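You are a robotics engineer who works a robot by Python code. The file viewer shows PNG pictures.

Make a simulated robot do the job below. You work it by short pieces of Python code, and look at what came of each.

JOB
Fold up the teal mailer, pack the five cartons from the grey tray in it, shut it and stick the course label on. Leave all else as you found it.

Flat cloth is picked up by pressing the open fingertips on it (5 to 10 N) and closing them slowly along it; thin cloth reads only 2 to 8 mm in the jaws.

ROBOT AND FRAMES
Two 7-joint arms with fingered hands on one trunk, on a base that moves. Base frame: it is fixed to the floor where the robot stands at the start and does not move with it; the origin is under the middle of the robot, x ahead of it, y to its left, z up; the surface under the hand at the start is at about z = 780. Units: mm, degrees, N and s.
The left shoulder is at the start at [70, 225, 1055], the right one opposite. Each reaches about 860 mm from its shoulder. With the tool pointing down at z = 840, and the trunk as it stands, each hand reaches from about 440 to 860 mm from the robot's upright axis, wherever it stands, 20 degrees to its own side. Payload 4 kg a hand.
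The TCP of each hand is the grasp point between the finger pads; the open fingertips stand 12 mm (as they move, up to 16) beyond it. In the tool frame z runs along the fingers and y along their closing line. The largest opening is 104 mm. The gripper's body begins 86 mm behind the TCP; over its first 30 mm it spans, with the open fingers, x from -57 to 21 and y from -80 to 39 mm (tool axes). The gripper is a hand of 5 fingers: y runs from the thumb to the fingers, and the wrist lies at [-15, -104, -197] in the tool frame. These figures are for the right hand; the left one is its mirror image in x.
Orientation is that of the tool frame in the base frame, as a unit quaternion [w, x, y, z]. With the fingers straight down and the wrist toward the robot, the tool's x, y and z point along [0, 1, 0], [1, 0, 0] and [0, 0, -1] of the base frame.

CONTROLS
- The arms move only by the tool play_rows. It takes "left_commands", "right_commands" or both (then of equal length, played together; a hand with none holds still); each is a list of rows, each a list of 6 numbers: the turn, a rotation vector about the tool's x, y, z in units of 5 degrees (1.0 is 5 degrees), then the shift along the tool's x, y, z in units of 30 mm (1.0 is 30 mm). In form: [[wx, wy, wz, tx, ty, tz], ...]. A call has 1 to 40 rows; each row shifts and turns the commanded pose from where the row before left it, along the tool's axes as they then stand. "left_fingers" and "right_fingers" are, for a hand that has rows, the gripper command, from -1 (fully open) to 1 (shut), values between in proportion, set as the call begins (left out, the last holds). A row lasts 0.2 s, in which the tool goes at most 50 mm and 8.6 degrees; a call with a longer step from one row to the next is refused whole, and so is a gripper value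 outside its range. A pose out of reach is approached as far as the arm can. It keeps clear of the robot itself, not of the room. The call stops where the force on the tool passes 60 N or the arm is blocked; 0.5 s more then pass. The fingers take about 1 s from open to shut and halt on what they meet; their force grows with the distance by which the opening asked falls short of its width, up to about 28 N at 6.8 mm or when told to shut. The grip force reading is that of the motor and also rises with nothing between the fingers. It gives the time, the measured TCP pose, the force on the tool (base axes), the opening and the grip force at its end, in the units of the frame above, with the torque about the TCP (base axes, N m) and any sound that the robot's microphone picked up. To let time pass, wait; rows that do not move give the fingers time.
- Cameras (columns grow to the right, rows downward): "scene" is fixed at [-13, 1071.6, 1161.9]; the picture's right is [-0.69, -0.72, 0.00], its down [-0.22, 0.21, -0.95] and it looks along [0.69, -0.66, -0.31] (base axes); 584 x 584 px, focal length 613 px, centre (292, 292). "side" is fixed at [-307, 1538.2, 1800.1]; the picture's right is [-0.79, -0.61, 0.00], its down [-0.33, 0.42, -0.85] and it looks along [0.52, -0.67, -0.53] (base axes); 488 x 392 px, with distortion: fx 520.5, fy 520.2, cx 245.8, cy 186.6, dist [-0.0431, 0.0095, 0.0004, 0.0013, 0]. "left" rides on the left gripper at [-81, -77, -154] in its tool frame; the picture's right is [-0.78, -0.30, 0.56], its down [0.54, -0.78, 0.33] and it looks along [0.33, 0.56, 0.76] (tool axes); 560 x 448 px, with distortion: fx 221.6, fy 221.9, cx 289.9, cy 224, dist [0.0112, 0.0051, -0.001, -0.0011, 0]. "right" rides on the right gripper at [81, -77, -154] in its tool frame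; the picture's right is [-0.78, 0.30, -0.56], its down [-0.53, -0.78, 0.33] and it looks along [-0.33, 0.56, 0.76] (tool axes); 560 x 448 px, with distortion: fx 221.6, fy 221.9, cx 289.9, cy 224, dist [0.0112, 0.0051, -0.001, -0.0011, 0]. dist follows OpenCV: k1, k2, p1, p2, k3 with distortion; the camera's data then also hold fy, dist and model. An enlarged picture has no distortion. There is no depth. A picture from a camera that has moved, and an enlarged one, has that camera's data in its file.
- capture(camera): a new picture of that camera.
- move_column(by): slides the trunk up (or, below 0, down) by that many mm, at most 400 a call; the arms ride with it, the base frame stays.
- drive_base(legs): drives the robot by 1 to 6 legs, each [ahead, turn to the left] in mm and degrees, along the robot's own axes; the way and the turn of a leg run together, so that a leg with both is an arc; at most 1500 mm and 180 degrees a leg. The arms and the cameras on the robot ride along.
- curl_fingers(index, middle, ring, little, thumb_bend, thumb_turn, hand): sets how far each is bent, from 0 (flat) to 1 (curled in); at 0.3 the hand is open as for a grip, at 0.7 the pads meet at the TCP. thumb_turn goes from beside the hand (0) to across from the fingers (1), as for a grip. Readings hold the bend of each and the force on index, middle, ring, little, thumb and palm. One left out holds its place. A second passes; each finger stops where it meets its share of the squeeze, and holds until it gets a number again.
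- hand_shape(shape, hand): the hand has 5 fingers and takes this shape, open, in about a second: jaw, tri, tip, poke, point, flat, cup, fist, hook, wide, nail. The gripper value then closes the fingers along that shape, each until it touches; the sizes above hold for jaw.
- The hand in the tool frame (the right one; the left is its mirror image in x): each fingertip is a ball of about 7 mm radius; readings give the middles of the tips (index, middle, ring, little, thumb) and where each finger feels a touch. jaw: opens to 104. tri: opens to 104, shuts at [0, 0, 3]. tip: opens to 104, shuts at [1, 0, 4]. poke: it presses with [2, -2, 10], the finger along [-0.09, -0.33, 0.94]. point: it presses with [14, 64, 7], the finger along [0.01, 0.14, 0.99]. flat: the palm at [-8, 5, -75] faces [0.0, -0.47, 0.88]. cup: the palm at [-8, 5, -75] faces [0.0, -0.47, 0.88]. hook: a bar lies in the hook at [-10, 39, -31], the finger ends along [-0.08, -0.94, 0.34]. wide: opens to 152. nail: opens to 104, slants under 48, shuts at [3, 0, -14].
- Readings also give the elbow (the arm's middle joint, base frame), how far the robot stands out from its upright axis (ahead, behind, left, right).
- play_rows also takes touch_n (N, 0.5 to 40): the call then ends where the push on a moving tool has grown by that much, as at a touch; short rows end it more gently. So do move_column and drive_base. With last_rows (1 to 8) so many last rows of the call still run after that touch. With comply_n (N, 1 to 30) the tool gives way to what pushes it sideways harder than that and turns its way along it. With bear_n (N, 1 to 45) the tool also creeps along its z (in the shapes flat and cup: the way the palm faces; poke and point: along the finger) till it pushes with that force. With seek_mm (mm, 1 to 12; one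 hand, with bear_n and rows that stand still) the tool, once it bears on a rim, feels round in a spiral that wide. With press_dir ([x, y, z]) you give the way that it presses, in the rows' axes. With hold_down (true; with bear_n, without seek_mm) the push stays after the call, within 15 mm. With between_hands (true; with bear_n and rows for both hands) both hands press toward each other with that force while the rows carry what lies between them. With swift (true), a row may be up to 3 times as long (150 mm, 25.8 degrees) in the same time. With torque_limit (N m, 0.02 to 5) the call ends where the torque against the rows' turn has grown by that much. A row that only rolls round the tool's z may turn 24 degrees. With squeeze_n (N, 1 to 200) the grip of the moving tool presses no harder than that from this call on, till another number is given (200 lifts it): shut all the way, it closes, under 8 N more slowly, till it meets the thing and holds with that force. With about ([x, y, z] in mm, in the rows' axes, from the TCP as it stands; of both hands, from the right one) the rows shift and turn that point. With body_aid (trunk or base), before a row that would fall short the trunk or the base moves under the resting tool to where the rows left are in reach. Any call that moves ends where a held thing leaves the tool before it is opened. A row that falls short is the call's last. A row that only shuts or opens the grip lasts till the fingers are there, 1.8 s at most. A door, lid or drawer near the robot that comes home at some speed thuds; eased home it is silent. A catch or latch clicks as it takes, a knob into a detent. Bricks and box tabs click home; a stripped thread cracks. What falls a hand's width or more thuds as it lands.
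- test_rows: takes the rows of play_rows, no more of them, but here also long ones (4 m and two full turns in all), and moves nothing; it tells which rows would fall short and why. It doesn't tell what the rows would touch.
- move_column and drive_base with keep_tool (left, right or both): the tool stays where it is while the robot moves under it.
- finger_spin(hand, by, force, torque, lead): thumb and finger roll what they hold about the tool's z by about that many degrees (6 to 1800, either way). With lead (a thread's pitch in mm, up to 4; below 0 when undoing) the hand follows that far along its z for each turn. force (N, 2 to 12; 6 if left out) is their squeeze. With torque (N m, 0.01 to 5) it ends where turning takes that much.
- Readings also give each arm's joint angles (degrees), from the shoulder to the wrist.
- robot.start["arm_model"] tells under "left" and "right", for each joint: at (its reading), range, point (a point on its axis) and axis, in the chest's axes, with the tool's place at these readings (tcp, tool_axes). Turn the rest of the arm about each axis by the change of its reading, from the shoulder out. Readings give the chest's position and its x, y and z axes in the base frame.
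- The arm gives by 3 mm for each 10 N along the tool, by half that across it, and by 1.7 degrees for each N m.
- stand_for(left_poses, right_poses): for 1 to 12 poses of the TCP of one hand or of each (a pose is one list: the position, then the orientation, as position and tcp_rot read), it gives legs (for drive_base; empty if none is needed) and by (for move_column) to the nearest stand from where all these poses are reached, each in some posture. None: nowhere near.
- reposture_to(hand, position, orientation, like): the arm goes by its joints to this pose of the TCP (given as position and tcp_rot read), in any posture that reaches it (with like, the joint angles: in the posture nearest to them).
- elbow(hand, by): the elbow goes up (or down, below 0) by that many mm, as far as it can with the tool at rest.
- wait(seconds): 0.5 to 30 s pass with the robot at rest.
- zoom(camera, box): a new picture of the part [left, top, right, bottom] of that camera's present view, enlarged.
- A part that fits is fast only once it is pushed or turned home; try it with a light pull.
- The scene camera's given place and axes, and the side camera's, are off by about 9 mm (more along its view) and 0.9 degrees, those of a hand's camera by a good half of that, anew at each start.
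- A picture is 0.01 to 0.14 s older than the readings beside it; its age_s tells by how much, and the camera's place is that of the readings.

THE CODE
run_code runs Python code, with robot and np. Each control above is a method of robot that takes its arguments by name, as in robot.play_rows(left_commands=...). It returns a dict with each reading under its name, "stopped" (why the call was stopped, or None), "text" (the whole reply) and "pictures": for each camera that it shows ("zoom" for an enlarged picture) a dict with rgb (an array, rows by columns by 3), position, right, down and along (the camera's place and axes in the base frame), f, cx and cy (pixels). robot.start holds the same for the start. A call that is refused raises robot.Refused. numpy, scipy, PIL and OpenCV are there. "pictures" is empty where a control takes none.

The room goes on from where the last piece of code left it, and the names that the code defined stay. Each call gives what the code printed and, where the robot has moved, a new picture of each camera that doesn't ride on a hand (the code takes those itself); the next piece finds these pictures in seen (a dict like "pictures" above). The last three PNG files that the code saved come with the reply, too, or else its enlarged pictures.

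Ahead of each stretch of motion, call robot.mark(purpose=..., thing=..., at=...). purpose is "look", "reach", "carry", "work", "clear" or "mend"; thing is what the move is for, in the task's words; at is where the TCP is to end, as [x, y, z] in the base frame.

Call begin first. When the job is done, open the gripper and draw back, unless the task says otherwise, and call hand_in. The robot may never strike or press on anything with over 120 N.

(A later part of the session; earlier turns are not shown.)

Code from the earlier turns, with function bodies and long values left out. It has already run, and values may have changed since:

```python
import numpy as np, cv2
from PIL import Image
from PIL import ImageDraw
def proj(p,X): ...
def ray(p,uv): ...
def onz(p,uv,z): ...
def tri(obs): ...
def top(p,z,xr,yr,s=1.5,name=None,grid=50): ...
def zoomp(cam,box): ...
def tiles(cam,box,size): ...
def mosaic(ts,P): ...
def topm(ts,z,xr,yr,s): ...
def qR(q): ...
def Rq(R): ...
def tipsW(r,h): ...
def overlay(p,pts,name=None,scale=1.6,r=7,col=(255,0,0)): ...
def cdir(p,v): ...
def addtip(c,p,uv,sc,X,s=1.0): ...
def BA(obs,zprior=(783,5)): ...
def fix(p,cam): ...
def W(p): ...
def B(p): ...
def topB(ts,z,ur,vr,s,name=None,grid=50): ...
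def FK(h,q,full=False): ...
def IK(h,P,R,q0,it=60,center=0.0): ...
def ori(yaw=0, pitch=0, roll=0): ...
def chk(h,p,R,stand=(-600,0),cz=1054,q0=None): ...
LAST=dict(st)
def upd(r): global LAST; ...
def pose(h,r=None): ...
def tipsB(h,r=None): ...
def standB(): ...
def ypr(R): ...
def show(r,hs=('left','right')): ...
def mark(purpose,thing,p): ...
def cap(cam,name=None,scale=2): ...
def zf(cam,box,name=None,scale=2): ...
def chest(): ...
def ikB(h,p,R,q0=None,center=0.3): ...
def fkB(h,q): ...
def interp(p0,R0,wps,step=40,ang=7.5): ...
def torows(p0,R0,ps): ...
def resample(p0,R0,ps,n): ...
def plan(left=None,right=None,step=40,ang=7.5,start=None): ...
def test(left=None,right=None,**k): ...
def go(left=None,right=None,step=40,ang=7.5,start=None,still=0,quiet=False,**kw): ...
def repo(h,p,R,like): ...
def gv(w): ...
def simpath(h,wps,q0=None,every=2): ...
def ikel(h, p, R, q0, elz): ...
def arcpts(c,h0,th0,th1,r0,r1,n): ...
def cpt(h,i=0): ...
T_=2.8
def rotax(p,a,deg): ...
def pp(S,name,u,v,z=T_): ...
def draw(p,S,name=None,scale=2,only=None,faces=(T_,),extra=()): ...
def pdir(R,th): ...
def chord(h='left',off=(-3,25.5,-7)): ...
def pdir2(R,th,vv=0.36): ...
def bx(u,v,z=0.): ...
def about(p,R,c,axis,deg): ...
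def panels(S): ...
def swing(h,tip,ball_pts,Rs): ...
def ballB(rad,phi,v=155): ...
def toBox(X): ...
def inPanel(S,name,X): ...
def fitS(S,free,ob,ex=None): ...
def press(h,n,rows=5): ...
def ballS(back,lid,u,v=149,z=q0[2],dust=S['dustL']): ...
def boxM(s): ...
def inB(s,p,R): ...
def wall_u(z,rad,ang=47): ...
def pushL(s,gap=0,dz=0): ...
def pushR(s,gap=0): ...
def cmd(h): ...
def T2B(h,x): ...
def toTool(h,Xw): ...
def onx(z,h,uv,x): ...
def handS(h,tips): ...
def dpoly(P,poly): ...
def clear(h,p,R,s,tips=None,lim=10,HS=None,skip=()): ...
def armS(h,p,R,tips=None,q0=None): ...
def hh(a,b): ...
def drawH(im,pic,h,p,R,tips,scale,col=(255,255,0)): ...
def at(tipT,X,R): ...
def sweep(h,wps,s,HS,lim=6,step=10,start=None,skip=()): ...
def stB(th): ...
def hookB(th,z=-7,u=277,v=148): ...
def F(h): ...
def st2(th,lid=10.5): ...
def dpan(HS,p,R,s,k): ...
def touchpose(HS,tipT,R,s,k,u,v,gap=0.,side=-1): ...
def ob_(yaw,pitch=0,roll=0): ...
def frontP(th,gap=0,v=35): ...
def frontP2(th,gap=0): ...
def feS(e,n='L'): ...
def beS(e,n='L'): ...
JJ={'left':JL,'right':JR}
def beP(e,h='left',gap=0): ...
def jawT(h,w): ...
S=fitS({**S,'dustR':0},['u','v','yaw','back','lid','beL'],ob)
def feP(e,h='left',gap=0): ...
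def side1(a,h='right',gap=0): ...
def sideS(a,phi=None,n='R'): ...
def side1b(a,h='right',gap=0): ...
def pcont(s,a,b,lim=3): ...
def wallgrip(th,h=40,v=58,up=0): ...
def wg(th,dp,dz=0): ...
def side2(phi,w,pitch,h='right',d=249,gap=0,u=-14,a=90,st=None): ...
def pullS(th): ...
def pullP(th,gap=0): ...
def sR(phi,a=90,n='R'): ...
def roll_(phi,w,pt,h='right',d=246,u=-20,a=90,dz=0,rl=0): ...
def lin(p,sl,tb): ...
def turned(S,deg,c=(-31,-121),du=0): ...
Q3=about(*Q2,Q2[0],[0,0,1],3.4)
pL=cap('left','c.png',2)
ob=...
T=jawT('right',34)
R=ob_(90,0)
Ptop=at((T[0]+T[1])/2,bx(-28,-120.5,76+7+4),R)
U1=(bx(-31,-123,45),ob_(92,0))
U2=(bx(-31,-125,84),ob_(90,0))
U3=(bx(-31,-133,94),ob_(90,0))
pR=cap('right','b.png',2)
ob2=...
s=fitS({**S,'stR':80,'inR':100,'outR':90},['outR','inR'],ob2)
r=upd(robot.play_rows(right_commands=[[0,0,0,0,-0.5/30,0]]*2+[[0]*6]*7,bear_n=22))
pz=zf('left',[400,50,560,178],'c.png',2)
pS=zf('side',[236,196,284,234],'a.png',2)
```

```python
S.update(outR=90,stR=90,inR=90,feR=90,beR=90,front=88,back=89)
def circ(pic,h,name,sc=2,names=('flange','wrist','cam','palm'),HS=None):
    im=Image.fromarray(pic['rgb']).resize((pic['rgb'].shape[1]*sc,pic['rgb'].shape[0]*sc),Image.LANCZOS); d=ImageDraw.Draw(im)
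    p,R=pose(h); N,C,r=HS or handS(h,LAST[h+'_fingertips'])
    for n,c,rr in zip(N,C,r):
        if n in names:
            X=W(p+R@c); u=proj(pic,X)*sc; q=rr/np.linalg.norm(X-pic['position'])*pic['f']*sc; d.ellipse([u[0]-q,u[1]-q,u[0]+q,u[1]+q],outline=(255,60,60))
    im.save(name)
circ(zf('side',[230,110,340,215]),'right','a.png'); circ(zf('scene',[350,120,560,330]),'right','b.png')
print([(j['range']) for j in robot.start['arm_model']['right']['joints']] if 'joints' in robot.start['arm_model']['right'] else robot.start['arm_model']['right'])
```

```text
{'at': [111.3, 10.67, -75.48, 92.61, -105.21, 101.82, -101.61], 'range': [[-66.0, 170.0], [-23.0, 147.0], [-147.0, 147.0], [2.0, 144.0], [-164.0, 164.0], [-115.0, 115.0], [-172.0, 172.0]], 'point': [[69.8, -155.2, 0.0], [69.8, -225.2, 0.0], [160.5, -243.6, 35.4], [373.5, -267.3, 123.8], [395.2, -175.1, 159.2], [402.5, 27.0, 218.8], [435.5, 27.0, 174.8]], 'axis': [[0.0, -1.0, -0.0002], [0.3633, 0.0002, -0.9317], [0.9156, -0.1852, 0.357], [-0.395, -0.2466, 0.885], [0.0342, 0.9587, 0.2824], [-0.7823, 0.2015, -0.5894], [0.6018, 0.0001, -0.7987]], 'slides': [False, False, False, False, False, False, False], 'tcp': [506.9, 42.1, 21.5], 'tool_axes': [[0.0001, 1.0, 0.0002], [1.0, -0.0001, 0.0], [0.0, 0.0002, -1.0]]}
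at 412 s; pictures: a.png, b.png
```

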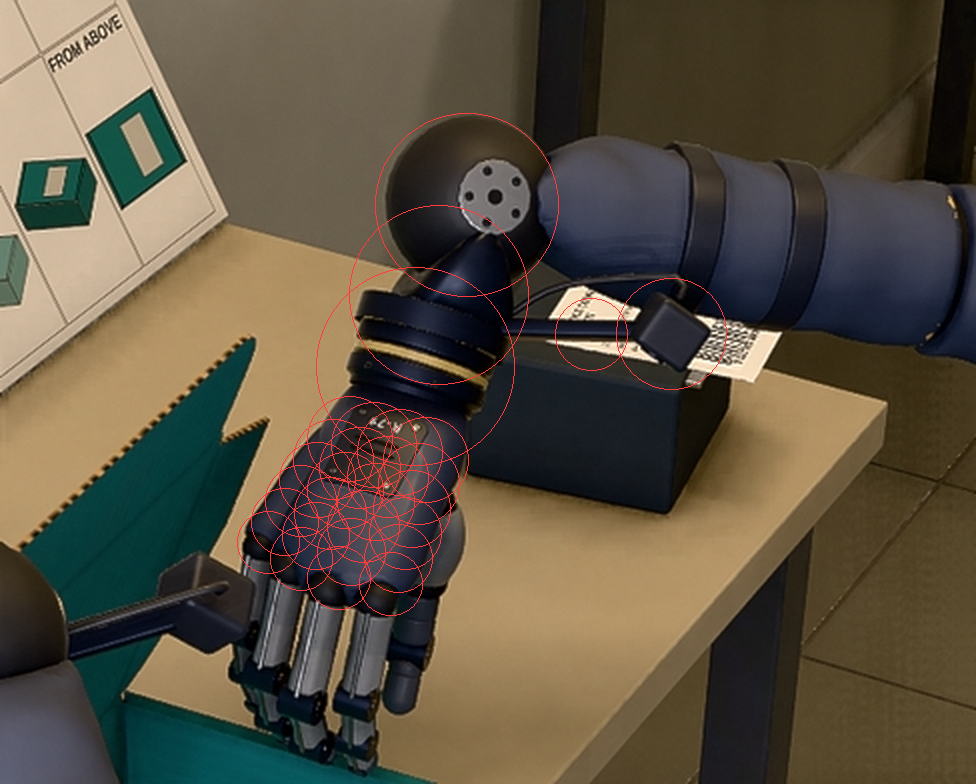

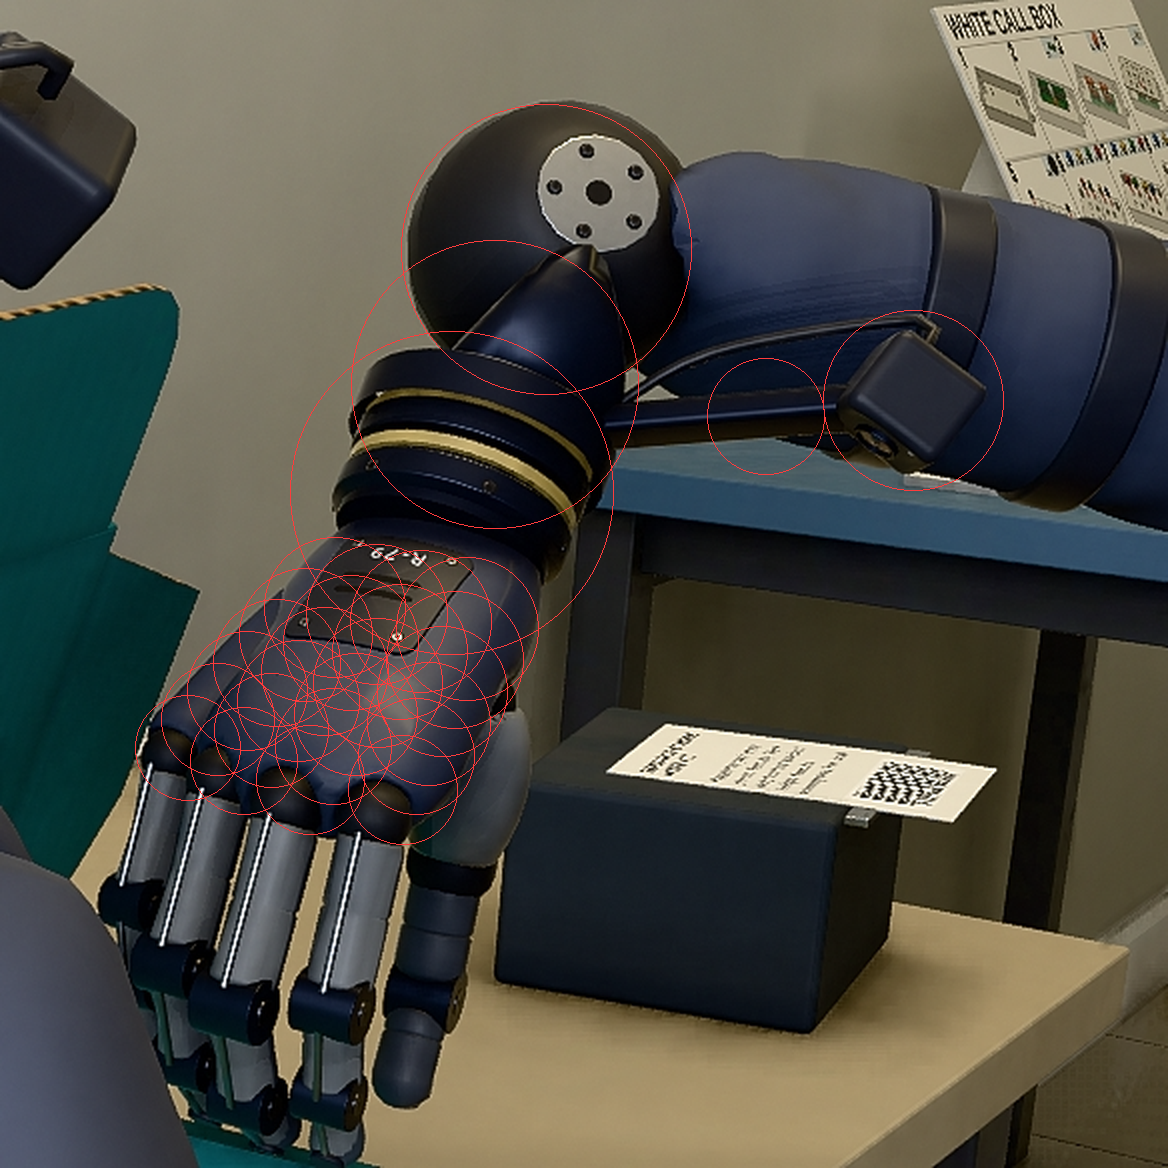

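```python
_hS=handS
def handS(h,tips):
    N,C,r=_hS(h,tips); r=r.copy()
    for i,n in enumerate(N):
        if n=='flange': r[i]=34
        if n=='wrist': r[i]=38
    return N,C,r
HJ={h:handS(h,JJ[h]) for h in('left','right')}
def lidpush(HS,p,R,S):
    for l in np.arange(30,-25,-.5):
        s={**S,'lid':l,'dustR':0,'dustL':0,'tuck':0}; d=min((dpan(HS,p,R,s,k) for k in('lid','tuck','dustR','dustL')),key=lambda x:x[0])
        N,C,r=HS; X=p+C@R.T; M=panels(s)['lid'][0]; Y=(X-M[:3,3])@M[:3,:3]; m=(Y[:,0]>152)&(np.abs(Y[:,1])<176)
        g=(Y[m,2]-T_-r[m]); 
        if g.min()>0: return l,np.array(N)[m][g.argmin()],Y[m][g.argmin()].round()
Tw=jawT('right',50); Tw[:4,2]-=2.5; Tw[4,2]-=2.5; HW=handS('right',Tw)
def holdR(u,v,yaw,pt,rl,dz=0,S_=None):
    R=ob_(yaw,pt,rl); X=bx(u,v,2.8+7); p=X-R@Tw[1]; low=(p+Tw[:4]@R.T)[:,2].min(); return p+[0,0,9.8-low+dz],R
for u,yaw,pt,rl in [(8,88,-9,8),(8,88,-9,-8),(8,88,-9,-11),(8,80,-9,-8),(8,80,-9,8),(14,80,-9,8),(14,90,-9,-9)]:
    p,R=holdR(u,0,yaw,pt,rl); q,e,a,pts=ikB('right',p,R)
    print(u,yaw,pt,rl,'lid',lidpush(HW,p,R,S),'tips z',(p+Tw@R.T)[:,2].round(1),'q',q.round(),round(e,1),clear('right',p,R,{**S,'lid':-20},HS=HW,lim=8,skip=('iT>base','mT>base','rT>base','i3>base','m3>base','iT>table','mT>table','rT>table')))
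```

```text
8 88 -9 8 lid (np.float64(3.0), np.str_('wrist'), array([ 310., -104.,   42.])) tips z [12.6  9.8 11.1 23.9 23.3] q [ 71.   7. -70.  48.  91. -78. -52.] 0.0 {'r3>base': 5.7, 'm3>table': 6.8}
8 88 -9 -8 lid (np.float64(21.5), np.str_('wrist'), array([ 337., -102.,   41.])) tips z [ 9.8 11.7 17.5 34.5 22.2] q [ 67.  16. -71.  70.  79. -68. -46.] 0.0 {'i3>table': 7.9}
8 88 -9 -11 lid (np.float64(24.5), np.str_('wrist'), array([ 343., -102.,   42.])) tips z [ 9.8 12.6 19.2 36.8 22.5] q [ 66.  17. -71.  74.  76. -66. -45.] 0.0 {'i3>table': 7.9}
8 80 -9 -8 lid (np.float64(25.5), np.str_('wrist'), array([345., -97.,  41.])) tips z [ 9.8 11.7 17.5 34.5 22.2] q [ 67.  17. -72.  74.  74. -66. -34.] 0.0 {'i3>table': 7.9}
8 80 -9 8 lid (np.float64(8.5), np.str_('wrist'), array([ 315., -107.,   41.])) tips z [12.6  9.8 11.1 23.9 23.3] q [ 69.  10. -70.  55.  88. -75. -41.] 0.0 {'r3>base': 5.7, 'm3>table': 6.8}
14 80 -9 8 lid (np.float64(6.5), np.str_('wrist'), array([ 313., -107.,   41.])) tips z [12.6  9.8 11.1 23.9 23.3] q [ 70.   9. -70.  53.  88. -75. -42.] 0.0 {'r3>base': 5.7, 'm3>table': 6.8}
14 90 -9 -9 lid (np.float64(19.5), np.str_('wrist'), array([ 334., -103.,   42.])) tips z [ 9.8 12.  18.1 35.3 22.3] q [ 67.  15. -71.  68.  79. -68. -49.] 0.0 {'i3>table': 7.9}
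at 412 s; pictures: none, as the robot has not moved
```

```python
S.update(lid=20.5,dustL=0,front=86,back=88,feL=60,beL=61)
pcR,RcR=cmd('right'); pm,Rm=pose('right'); print(toBox(pcR),toBox(pm),toBox(pose('left')[0]),np.round([toBox(x) for x in tipsB('left')]))
HA=holdR(12,-5,84,-9,-9,dz=2)
V1=(bx(-33,-132,103),ob_(88,-2,-5)); V2=(bx(-33,-60,103),ob_(85,-7,-13)); V3=(bx(-18,-42,62),ob_(84,-9,-12))
sweep('right',[V1,V2,V3,HA],S,HW,lim=9,step=6,skip=('iT>stR','mT>stR','rT>stR','iT>inR','mT>inR'))
# left: off the dust flap, to a hover outside the ears
L1_=(bx(33,235,178),ob_(-25,5)); L2_=(bx(-3,215,75),ob_(0,0))
Tl=jawT('left',90); Tl[:4,2]-=2; HL90=handS('left',Tl)
sweep('left',[L1_,L2_],S,HL90,lim=12,step=6)
test(right=[V1,V2,V3,HA],left=[L1_,L2_],start={'right':(pcR,RcR)})
# ear push geometry
Sx={**S,'lid':-3}
for w in (80,90,104):
  Tl=jawT('left',w); Tl[:4,2]-=2; Tl[4,2]-=2; HSl=handS('left',Tl)
  for u,yaw,z in [(0,0,52),(0,-3,52)]:
    o=[]
    for v in (175,150,130,110,100,90,85,80):
        p,R=bx(u,v,z),ob_(yaw,0); a=[]
        for k in('feL','beL'):
            e=next((e for e in range(55,150) if dpan(HSl,p,R,{**Sx,k:e},k)[0]>0 and all(dpan(HSl,p,R,{**Sx,k:e2},k)[0]>0 for e2 in range(e,150,5))),None); a.append(e)
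        o.append((v,*a))
    print(w,u,yaw,z,o,clear('left',bx(u,90,z),ob_(yaw,0),{**Sx,'feL':150,'beL':150},HS=HSl,lim=10))
```

```text
[ -30.1 -144.9   68.8] [ -29.5 -140.9   85.1] [ 33.8 167.9 177.6] [[ 78. 129. 184.]
 [ 88. 142. 181.]
 [ 98. 156. 185.]
 [102. 170. 204.]
 [-13. 202. 168.]]
right sweep {'iT>base': (2.0, '32/32'), 'mT>base': (4.2, '32/32'), 'iT>table': (4.8, '32/32'), 'mT>table': (7.0, '32/32'), 'i3>base': (7.1, '32/32'), 'm3>base': (8.0, '32/32')}
left sweep {}
rows 7 every row is in reach
left fingertips at the last pose, as now bent (base frame): [[480.0, 762.0, 851.0], [477.0, 779.0, 849.0], [475.0, 796.0, 852.0], [470.0, 810.0, 872.0], [363.0, 747.0, 852.0]]
right fingertips at the last pose, as now bent (base frame): [[457.0, 535.0, 794.0], [474.0, 537.0, 797.0], [490.0, 539.0, 803.0], [502.0, 544.0, 816.0], [467.0, 487.0, 803.0]]
80 0 0 52 [(175, 55, 55), (150, 71, 75), (130, 97, 109), (110, 124, 136), (100, 135, 145), (90, 144, None), (85, 147, None), (80, None, None)] {'i2>beL': -1.1, 'i3>beL': -1.1, 'm2>beL': 2.8, 'iT>beL': 3.2, 'm3>beL': 3.7, 'tT>feL': 5.6, 't2>feL': 7.5}
80 0 -3 52 [(175, 55, 55), (150, 69, 79), (130, 94, 113), (110, 121, 139), (100, 133, 147), (90, 142, None), (85, 145, None), (80, 148, None)] {'i2>beL': -2.0, 'i3>beL': -2.0, 'm2>beL': 1.0, 'm3>beL': 1.9, 'iT>beL': 2.3, 'tT>feL': 6.9, 't2>feL': 8.7, 'mT>beL': 10.0}
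90 0 0 52 [(175, 55, 55), (150, 70, 73), (130, 97, 110), (110, 129, 141), (100, 141, None), (90, 149, None), (85, None, None), (80, None, None)] {'i2>beL': -4.4, 'i3>beL': -4.4, 'iT>beL': -1.1, 'm2>beL': -0.5, 'm3>beL': 0.1, 'tT>feL': 1.4, 't2>feL': 3.6, 'mT>beL': 7.4}
90 0 -3 52 [(175, 55, 55), (150, 67, 78), (130, 94, 115), (110, 125, 143), (100, 138, None), (90, 147, None), (85, None, None), (80, None, None)] {'i2>beL': -5.4, 'i3>beL': -5.4, 'm2>beL': -2.4, 'iT>beL': -2.1, 'm3>beL': -1.9, 'tT>feL': 2.8, 't2>feL': 5.0, 'mT>beL': 5.6, 'r2>beL': 7.5, 'r3>beL': 7.5}
104 0 0 52 [(175, 55, 55), (150, 66, 68), (130, 98, 115), (110, 138, 149), (100, None, None), (90, None, None), (85, None, None), (80, None, None)] {'i2>beL': -8.8, 'i3>beL': -8.8, 'iT>beL': -7.1, 'm2>beL': -5.0, 'm3>beL': -5.0, 'tT>feL': -4.6, 't2>feL': -1.7, 'mT>beL': 1.4, 'r2>beL': 5.6, 'r3>beL': 5.6, 'm2>back': 8.8, 'm3>back': 8.8, 'm2>lid': 9.1, 'rT>beL': 9.1}
104 0 -3 52 [(175, 55, 55), (150, 63, 74), (130, 93, 121), (110, 133, None), (100, 147, None), (90, None, None), (85, None, None), (80, None, None)] {'iT>beL': -8.3, 'i3>beL': -8.0, 'i2>beL': -7.3, 'm2>beL': -7.1, 'm3>beL': -7.1, 'tT>feL': -2.9, 'mT>beL': -0.6, 't2>feL': -0.2, 'r2>beL': 2.8, 'r3>beL': 2.8, 'rT>beL': 6.3, 'm2>back': 8.3, 'm3>back': 8.3, 'm2>lid': 8.7, 'r2>back': 9.7, 'r3>back': 9.7}
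at 415 s; pictures: scene, side
```

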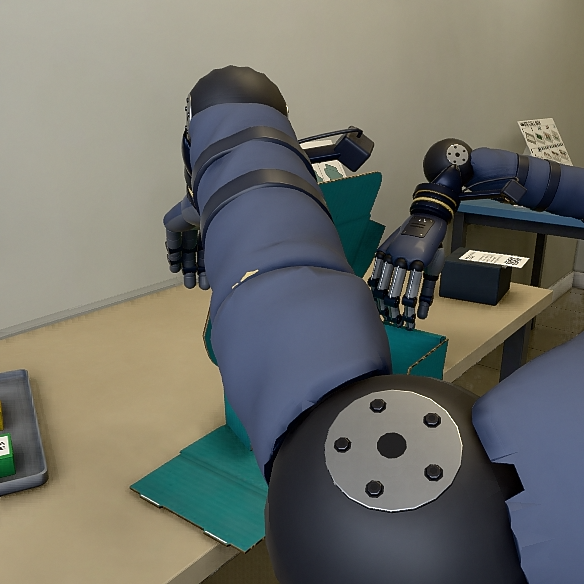

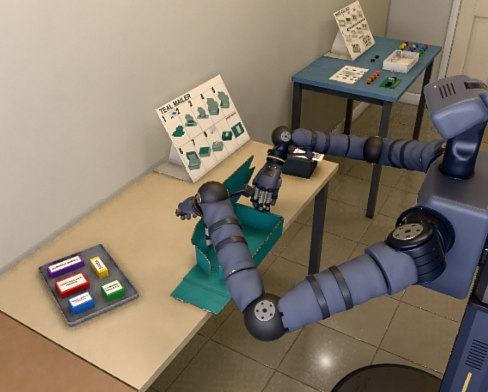

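```python
Tw=np.array(jawT('right',34)); Tw[:4,2]-=2.5; Tw[4,2]-=2.5; HW=handS('right',Tw)
HA=holdR(12,-8,84,-10,-8,dz=2)
V0=(bx(-30,-141,98),ob_(89,0,-2)); V1=(bx(-33,-120,104),ob_(88,-3,-6)); V2=(bx(-33,-60,100),ob_(85,-7,-13)); V3=(bx(-18,-38,62),ob_(84,-10,-12))
sweep('right',[V0,V1,V2,V3,HA],S,HW,lim=9,step=6,skip=('iT>stR','mT>stR','rT>stR','iT>inR','mT>inR'))
L1_=(bx(33,235,178),ob_(-25,5)); L2_=(bx(-3,210,70),ob_(6,0))
Tl=jawT('left',80); Tl[:4,2]-=2; Tl[4,2]-=2; HL80=handS('left',Tl)
sweep('left',[L1_,L2_],S,HL80,lim=12,step=6)
mark('reach','floor of the mailer',HA[0])
go(right=[V0,V1,V2,(*V3,30),(*HA,20)],left=[L1_,L2_],start={'right':(pcR,RcR)},left_fingers=gv(80))
r=upd(robot.play_rows(right_commands=[[0]*6]*3,bear_n=6)); show(r,['right'])
print(np.round([toBox(x) for x in tipsB('right')],1))
pL=cap('left','c.png',2); pS=zf('side',[170,140,310,300],'a.png',2)
```

```text
right sweep {'iT>base': (2.0, '34/34'), 'mT>base': (4.0, '34/34'), 'iT>table': (4.8, '34/34'), 'i3>base': (6.6, '34/34'), 'mT>table': (6.8, '34/34'), 'iT>outR': (7.0, '1/34'), 'mT>outR': (7.0, '1/34'), 'm3>base': (7.4, '34/34'), 'iT>feR': (8.8, '1/34')}
left sweep {'iT>dustL': (11.4, '1/32')}
t 418.2 stopped: None | stand [-722.4    4.5    0.7] cz 1116.3
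  left p [-143.1  254.6   68.5] ypr [ 9.2 -0.2  0. ] F [-1.2  0.9 -0.6] w 80.9 ff [0.0, 0.0, 0.0, 0.0, 0.0, 0.1] q [ 52.  47. -52. 106.  37. -82.  55.] el [-466.  468.  202.]
  right p [-129.9   16.1   20.8] ypr [ 87.1 -10.1  -7.2] F [ 0.2 -0.4  0.3] w 35.8 ff [0.0, 0.1, 0.0, 0.0, 0.0, 0.0] q [ 66.  15. -69.  71.  75. -70. -41.] el [-351. -280.  217.]
  > left joints allow a turn about the tool's z of: [200.0, -130.0]
  > right joints allow a turn about the tool's z of: [140.0, -50.0]
t 419.3 stopped: None | stand [-722.4    4.5    0.7] cz 1116.8
  right p [-129.5   17.1   20.8] ypr [87.3 -9.5 -7.4] F [-0.9  1.   6.5] w 34.3 ff [6.5, 0.1, 0.1, 0.1, 0.1, 0.0] q [ 66.  15. -69.  71.  75. -69. -41.] el [-353. -281.  214.]
  > left_mean force: [-0.15, -0.09, 0.19]
  > right_mean force: [-0.75, 0.89, 3.95]
  > right_touch: [[10.0, 23.9, 12.3], -, -, -, -]
  > right joints allow a turn about the tool's z of: [140.0, -50.0]
[[ -5.4  -7.2  12. ]
 [ 11.9  -7.3  14. ]
 [ 27.4  -7.9  20.1]
 [ 40.9  -5.1  33.7]
 [ -4.4 -54.6  22.3]]
at 419 s; pictures: scene, side, c.png, a.png
```

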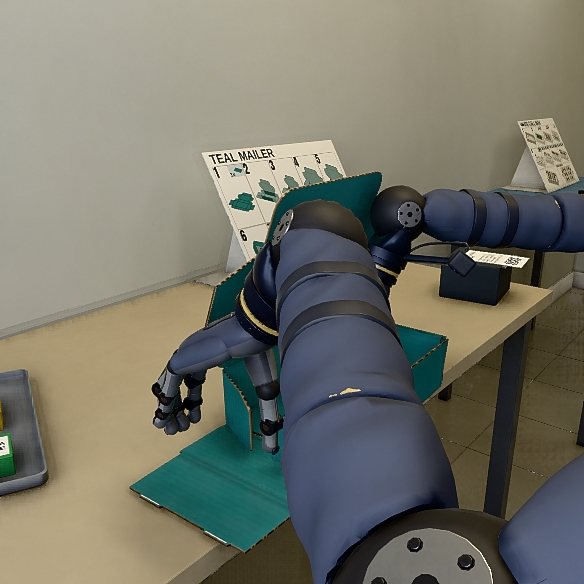

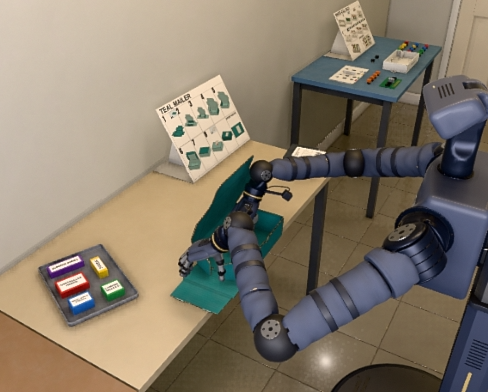

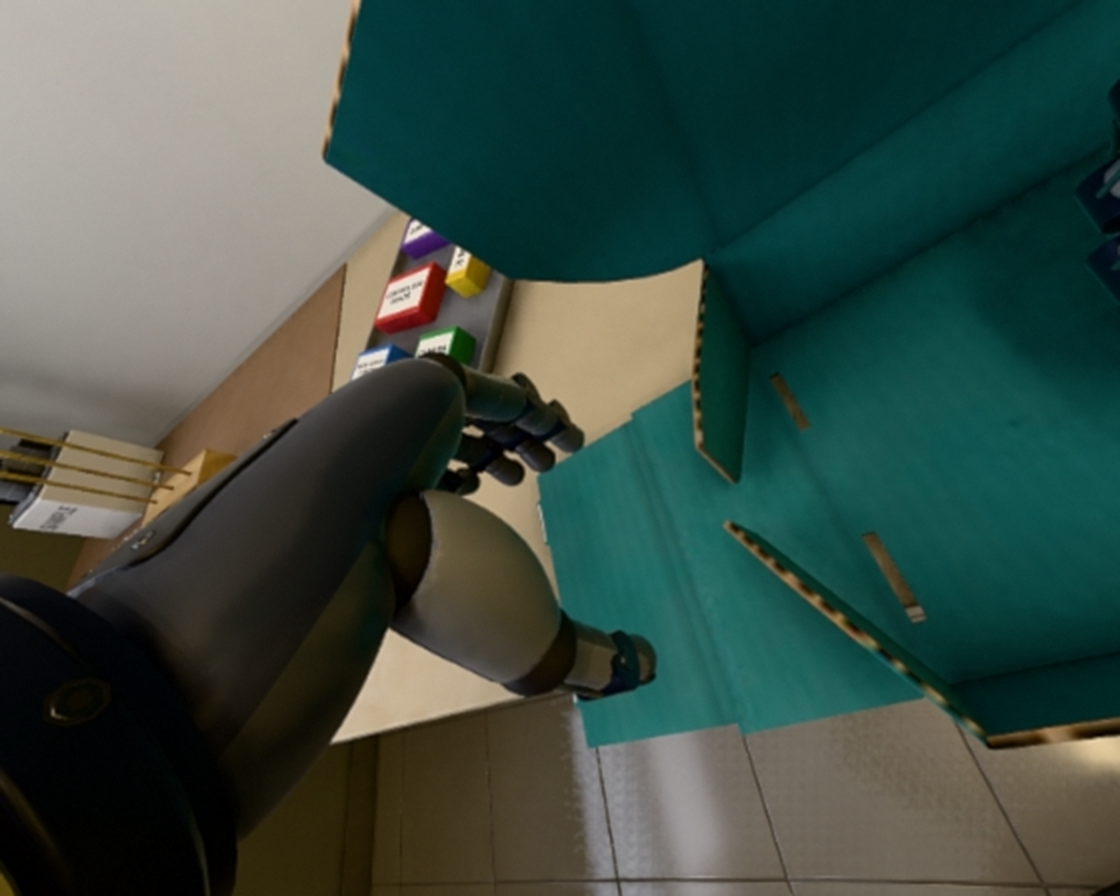

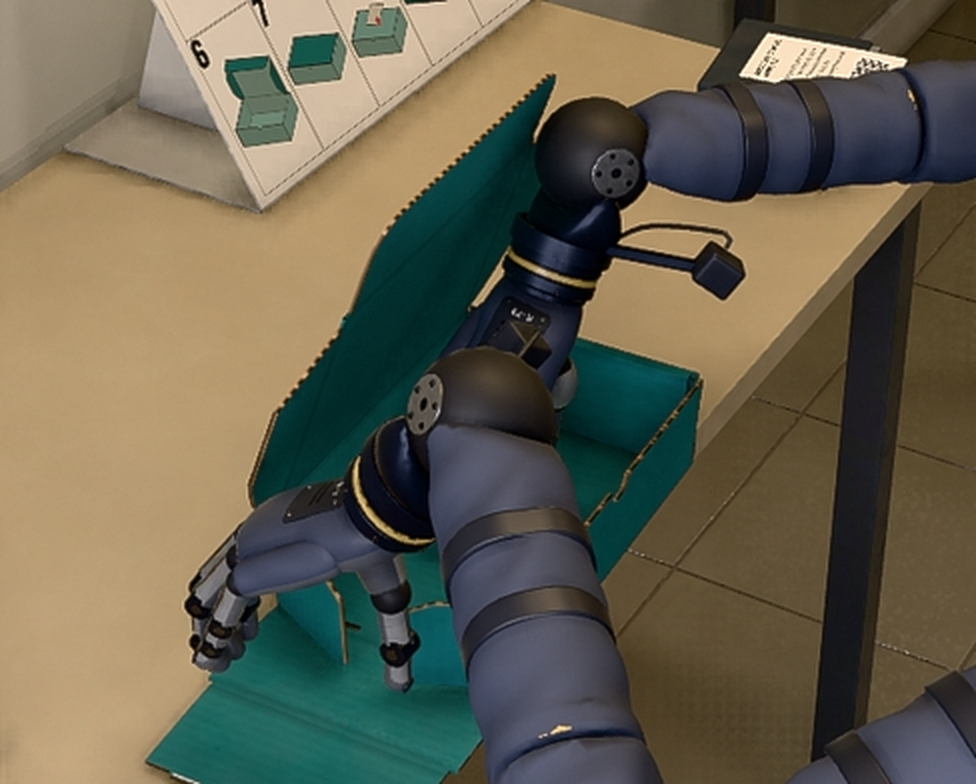

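```python
PT1=pL; PT1z=zf('left',[160,90,280,200])
pcR,RcR=cmd('right'); print(toBox(pcR),ypr(RcR))
dz0=pcR[2]-holdR(12,-7,84.3,-9.5,-7.4,dz=0)[0][2]; print(dz0)
wps=[holdR(12-20*t,-7,84.3+4*t,-9.5,-7.4+18.9*t,dz=dz0) for t in np.linspace(0,1,9)[1:]]
print(lidpush(HW,*holdR(12,-7,88.3,-9.5,11.5,dz=0),S))
test(right=wps,start={'right':(pcR,RcR)})
mark('carry','teal mailer',wps[-1][0])
go(right=wps,start={'right':(pcR,RcR)},bear_n=7)
r=press('right',25,6)
print(np.round([toBox(x) for x in tipsB('right')],1))
pL=cap('left','c.png',2); pS=zf('side',[150,150,310,320],'a.png',2); pR=cap('right','b.png',2)
```

```text
[ -1.3 -30.7  16.2] [87.2 -9.2 -6.8]
-2.8944827410634417
(np.float64(-1.5), np.str_('wrist'), array([ 303., -102.,   41.]))
rows 8 every row is in reach
right fingertips at the last pose, as now bent (base frame): [[439.0, 536.0, 790.0], [455.0, 539.0, 787.0], [472.0, 542.0, 787.0], [488.0, 547.0, 796.0], [451.0, 490.0, 798.0]]
t 421.4 stopped: None | stand [-722.4    4.5    0.7] cz 1116.8
  right p [-144.1   16.7   19.9] ypr [90.8 -9.8 10.6] F [ 2.8 -0.1  6.9] w 34.2 ff [0.1, 5.7, 1.7, 0.0, 0.0, 0.1] q [ 68.   7. -66.  51.  87. -82. -48.] el [-344. -238.  225.]
  > right_touch: [-, [-15.3, 20.3, 10.9], [-31.0, 22.9, 8.6], -, -]
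  > right joints allow a turn about the tool's z of: [160.0, -20.0]
t 423.1 stopped: None | stand [-722.4    4.5    0.7] cz 1116.7
  right p [-145.3   17.1   17.2] ypr [90.4 -8.8  9.5] F [ 5.3 -1.5 27.2] w 33.5 ff [0.0, 15.3, 10.8, 0.0, 0.0, 0.1] q [ 68.   8. -65.  53.  87. -81. -48.] el [-343. -242.  218.]
  > left_mean force: [-0.12, 0.1, 0.09]
  > right_mean force: [4.58, 0.47, 20.59]
  > right_touch: [-, [-14.9, 18.9, 10.4], [-30.4, 21.4, 7.4], -, -]
  > right joints allow a turn about the tool's z of: [160.0, -20.0]
[[-23.3  -4.7  10.5]
 [ -6.1  -8.1   9. ]
 [  9.5  -7.5   8.7]
 [ 27.   -4.3  18.1]
 [-19.6 -53.8  18.5]]
at 423 s; pictures: scene, side, c.png, a.png, b.png
```

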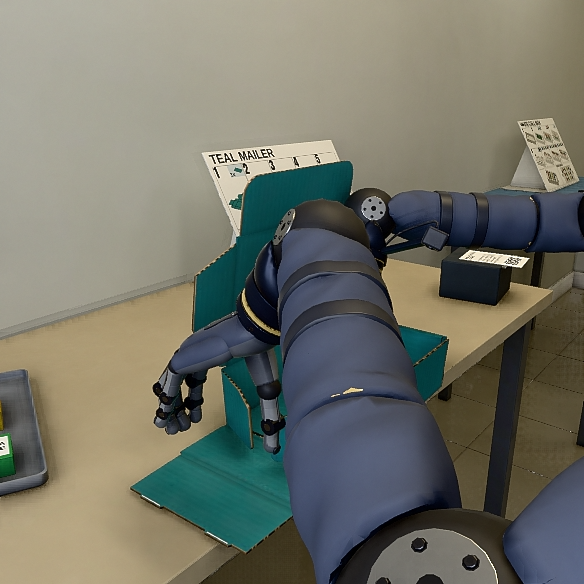

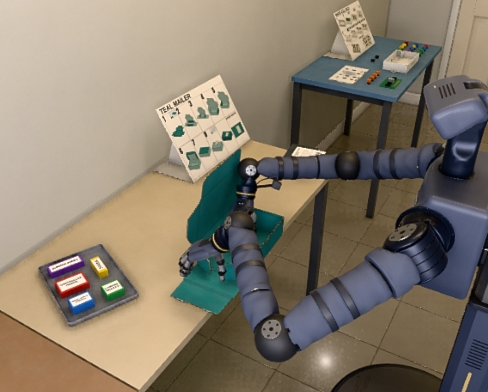

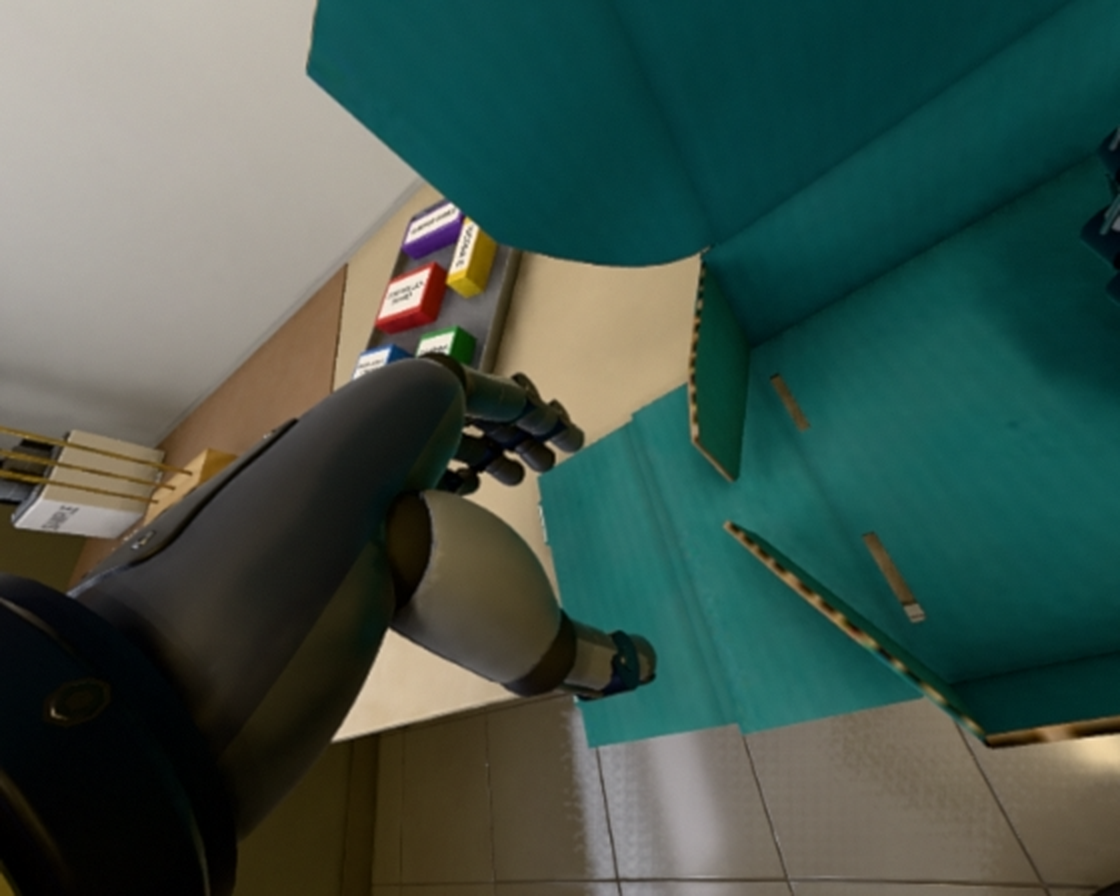

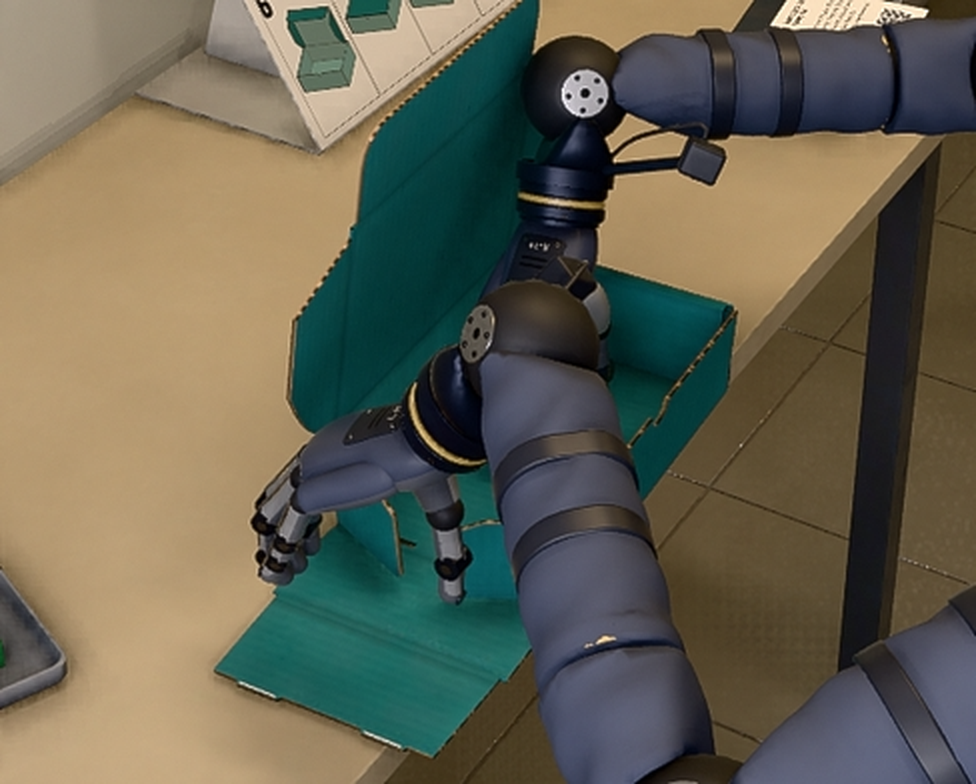

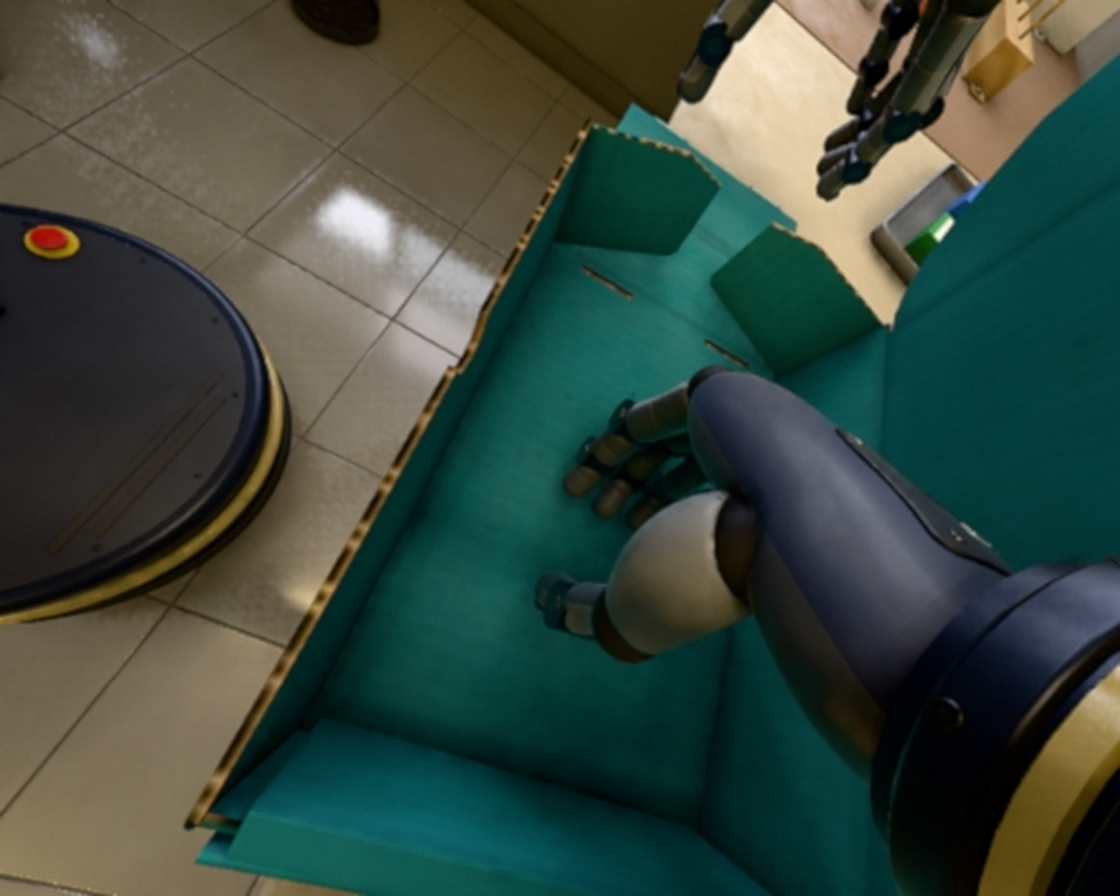

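```python
PT2=pL; PT2z=zf('left',[160,90,280,200])
ob=[(pL,2,(632,412),'outL',82.7,197),(pL,2,(743,733),'outL',-82.7,197),(pL,2,(590,747),'inL',-75.5,273),(pL,2,(539,477),'inL',75.5,273),(pS,2,(216,668),'inL',75.5,273),(pS,2,(434,755),'inL',-75.5,273),
    (pL,2,(987,745),'front',-152.5,123,0),(pL,2,(708,250),'back',152.2,123),(pL,2,(308,73),'dustL',283,176.5,T_),(pR,2,(187,824),'front',-152.5,-123,0),(pR,2,(588,122),'front',-152.5,123,0),
    (pL,2,(727,523),'feL',-134.5,200,1.4),(pL,2,(696,444),'beL',134.2,200,1.4),(pL,2,(733,482),'beL',88.2,200,1.4),(pR,2,(719,185),'feL',-134.5,200,1.4),(pR,2,(772,225),'beL',134.2,200,1.4)]
s=fitS(S,['u','v','yaw','front','back','lid','feL','beL'],ob); S.update(s); draw(pL,S,'c.png'); draw(pR,S,'b.png')
print(lidpush(handS('right',LAST['right_fingertips']),*pose('right'),S),'corner',bx(-75.5,273))
```

```text
{'u': -130.02, 'v': 44.51, 'yaw': 2.85, 'front': 85.94, 'back': 85.49, 'lid': 11.45, 'feL': 61.61, 'beL': 62.81} res [1.7 1.4 1.3 0.8 1.1 1.2 0.7 4.4 2.2 0.9 1.7 0.4 0.7 0.5 0.7 0.9] []
(np.float64(11.5), np.str_('wrist'), array([ 309., -102.,   42.])) corner [-219.   313.4    0. ]
at 423 s; pictures: c.png, b.png
```

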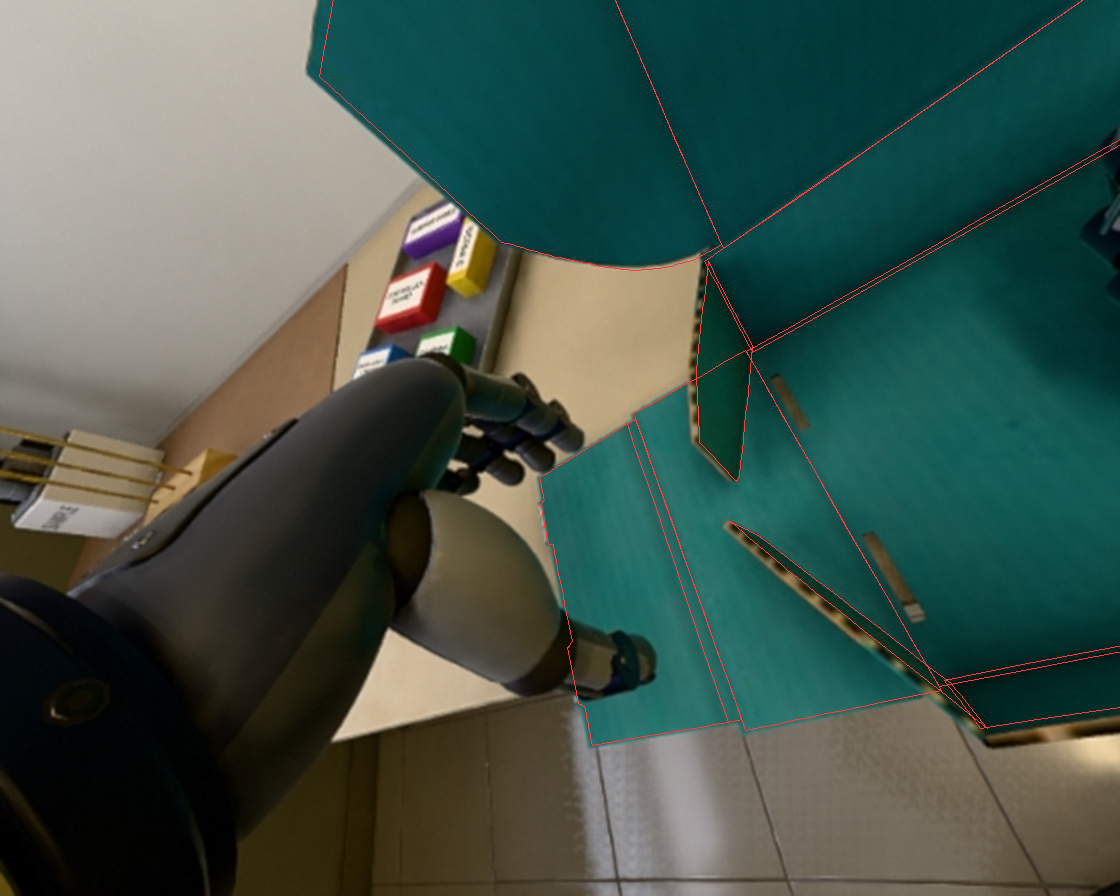

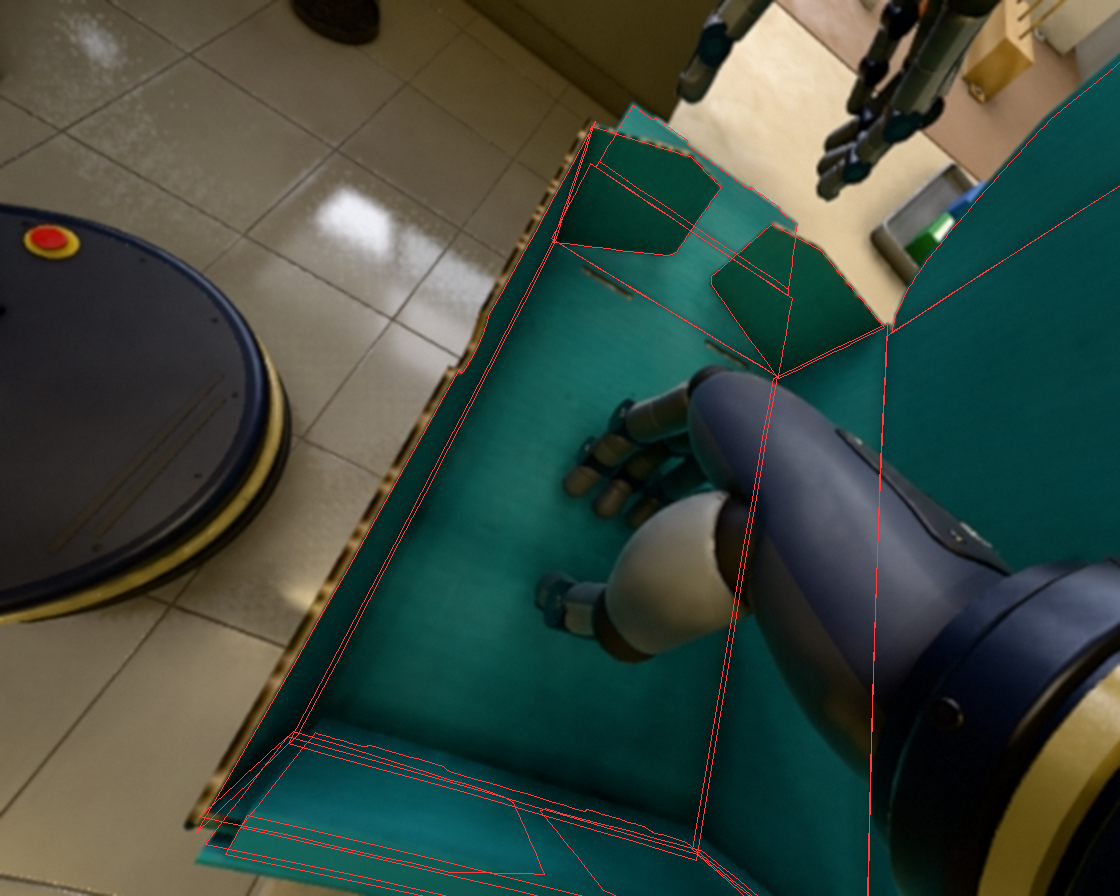

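```python
Tl=jawT('left',80); Tl[:4,2]-=2; Tl[4,2]-=2
R=ob_(0,-6); E1=at(Tl[1],bx(91,238,32),R); E2=at(Tl[1],bx(91,238,11),R); E3=at(Tl[1],bx(91-6.5-19,238,9),ob_(2,-6))
sweep('left',[E1,E2],S,HL80,lim=8,step=5)
print((E2[0]+Tl@R.T)[:,2])
pcR,RcR=cmd('right'); pm,Rm=pose('right'); print(toBox(pcR),ypr(RcR),toBox(pm),ypr(Rm))
TR=np.array(LAST['right_fingertips']); X=(pm+Rm@(TR[1]+TR[2])/2)
def leanR(yaw,pt,rl,dz):
    R=ori(yaw,pt,rl); p=X-R@((Tw[1]+Tw[2])/2); low=(p+Tw[:4]@R.T)[:,2].min(); return p+[0,0,9.8-low+dz],R
G1=leanR(91,-9.5,11,-1.5); G2=leanR(97,-9.5,13.5,-1.5)
St=turned(S,4,c=(0,-8)); print(lidpush(HW,*leanR(97,-9.5,13,0),St),(G2[0]+Tw@G2[1].T)[:,2])
test(left=[E1,(*E2,12)],right=[G1],start={'right':(pcR,RcR)})
test(left=[E3],right=[G2],start={'right':(pcR,RcR)},step=400,ang=90)
```

```text
left sweep {'mT>table': (4.0, '17/17'), 'iT>table': (4.7, '17/17'), 'rT>table': (7.7, '17/17')}
[11.7 11.  14.7 32.  23. ]
[-20.5 -30.1   3.6] [ 91.6 -10.1  11. ] [-16.6 -26.6  17.2] [90.4 -8.8  9.5]
(np.float64(5.5), np.str_('wrist'), array([ 305., -100.,   42.])) [12.8  8.5  8.3 18.4 20.8]
rows 4 every row is in reach
left fingertips at the last pose, as now bent (base frame): [[513.0, 779.0, 791.0], [511.0, 796.0, 791.0], [509.0, 812.0, 795.0], [507.0, 827.0, 809.0], [419.0, 768.0, 802.0]]
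right fingertips at the last pose, as now bent (base frame): [[440.0, 537.0, 792.0], [458.0, 537.0, 790.0], [474.0, 540.0, 790.0], [490.0, 547.0, 798.0], [453.0, 490.0, 800.0]]
rows 1 every row is in reach
left fingertips at the last pose, as now bent (base frame): [[489.0, 775.0, 789.0], [485.0, 791.0, 789.0], [484.0, 807.0, 793.0], [481.0, 823.0, 807.0], [395.0, 761.0, 800.0]]
right fingertips at the last pose, as now bent (base frame): [[441.0, 535.0, 793.0], [458.0, 536.0, 790.0], [474.0, 541.0, 789.0], [489.0, 549.0, 797.0], [458.0, 489.0, 801.0]]
at 423 s; pictures: scene, side
```

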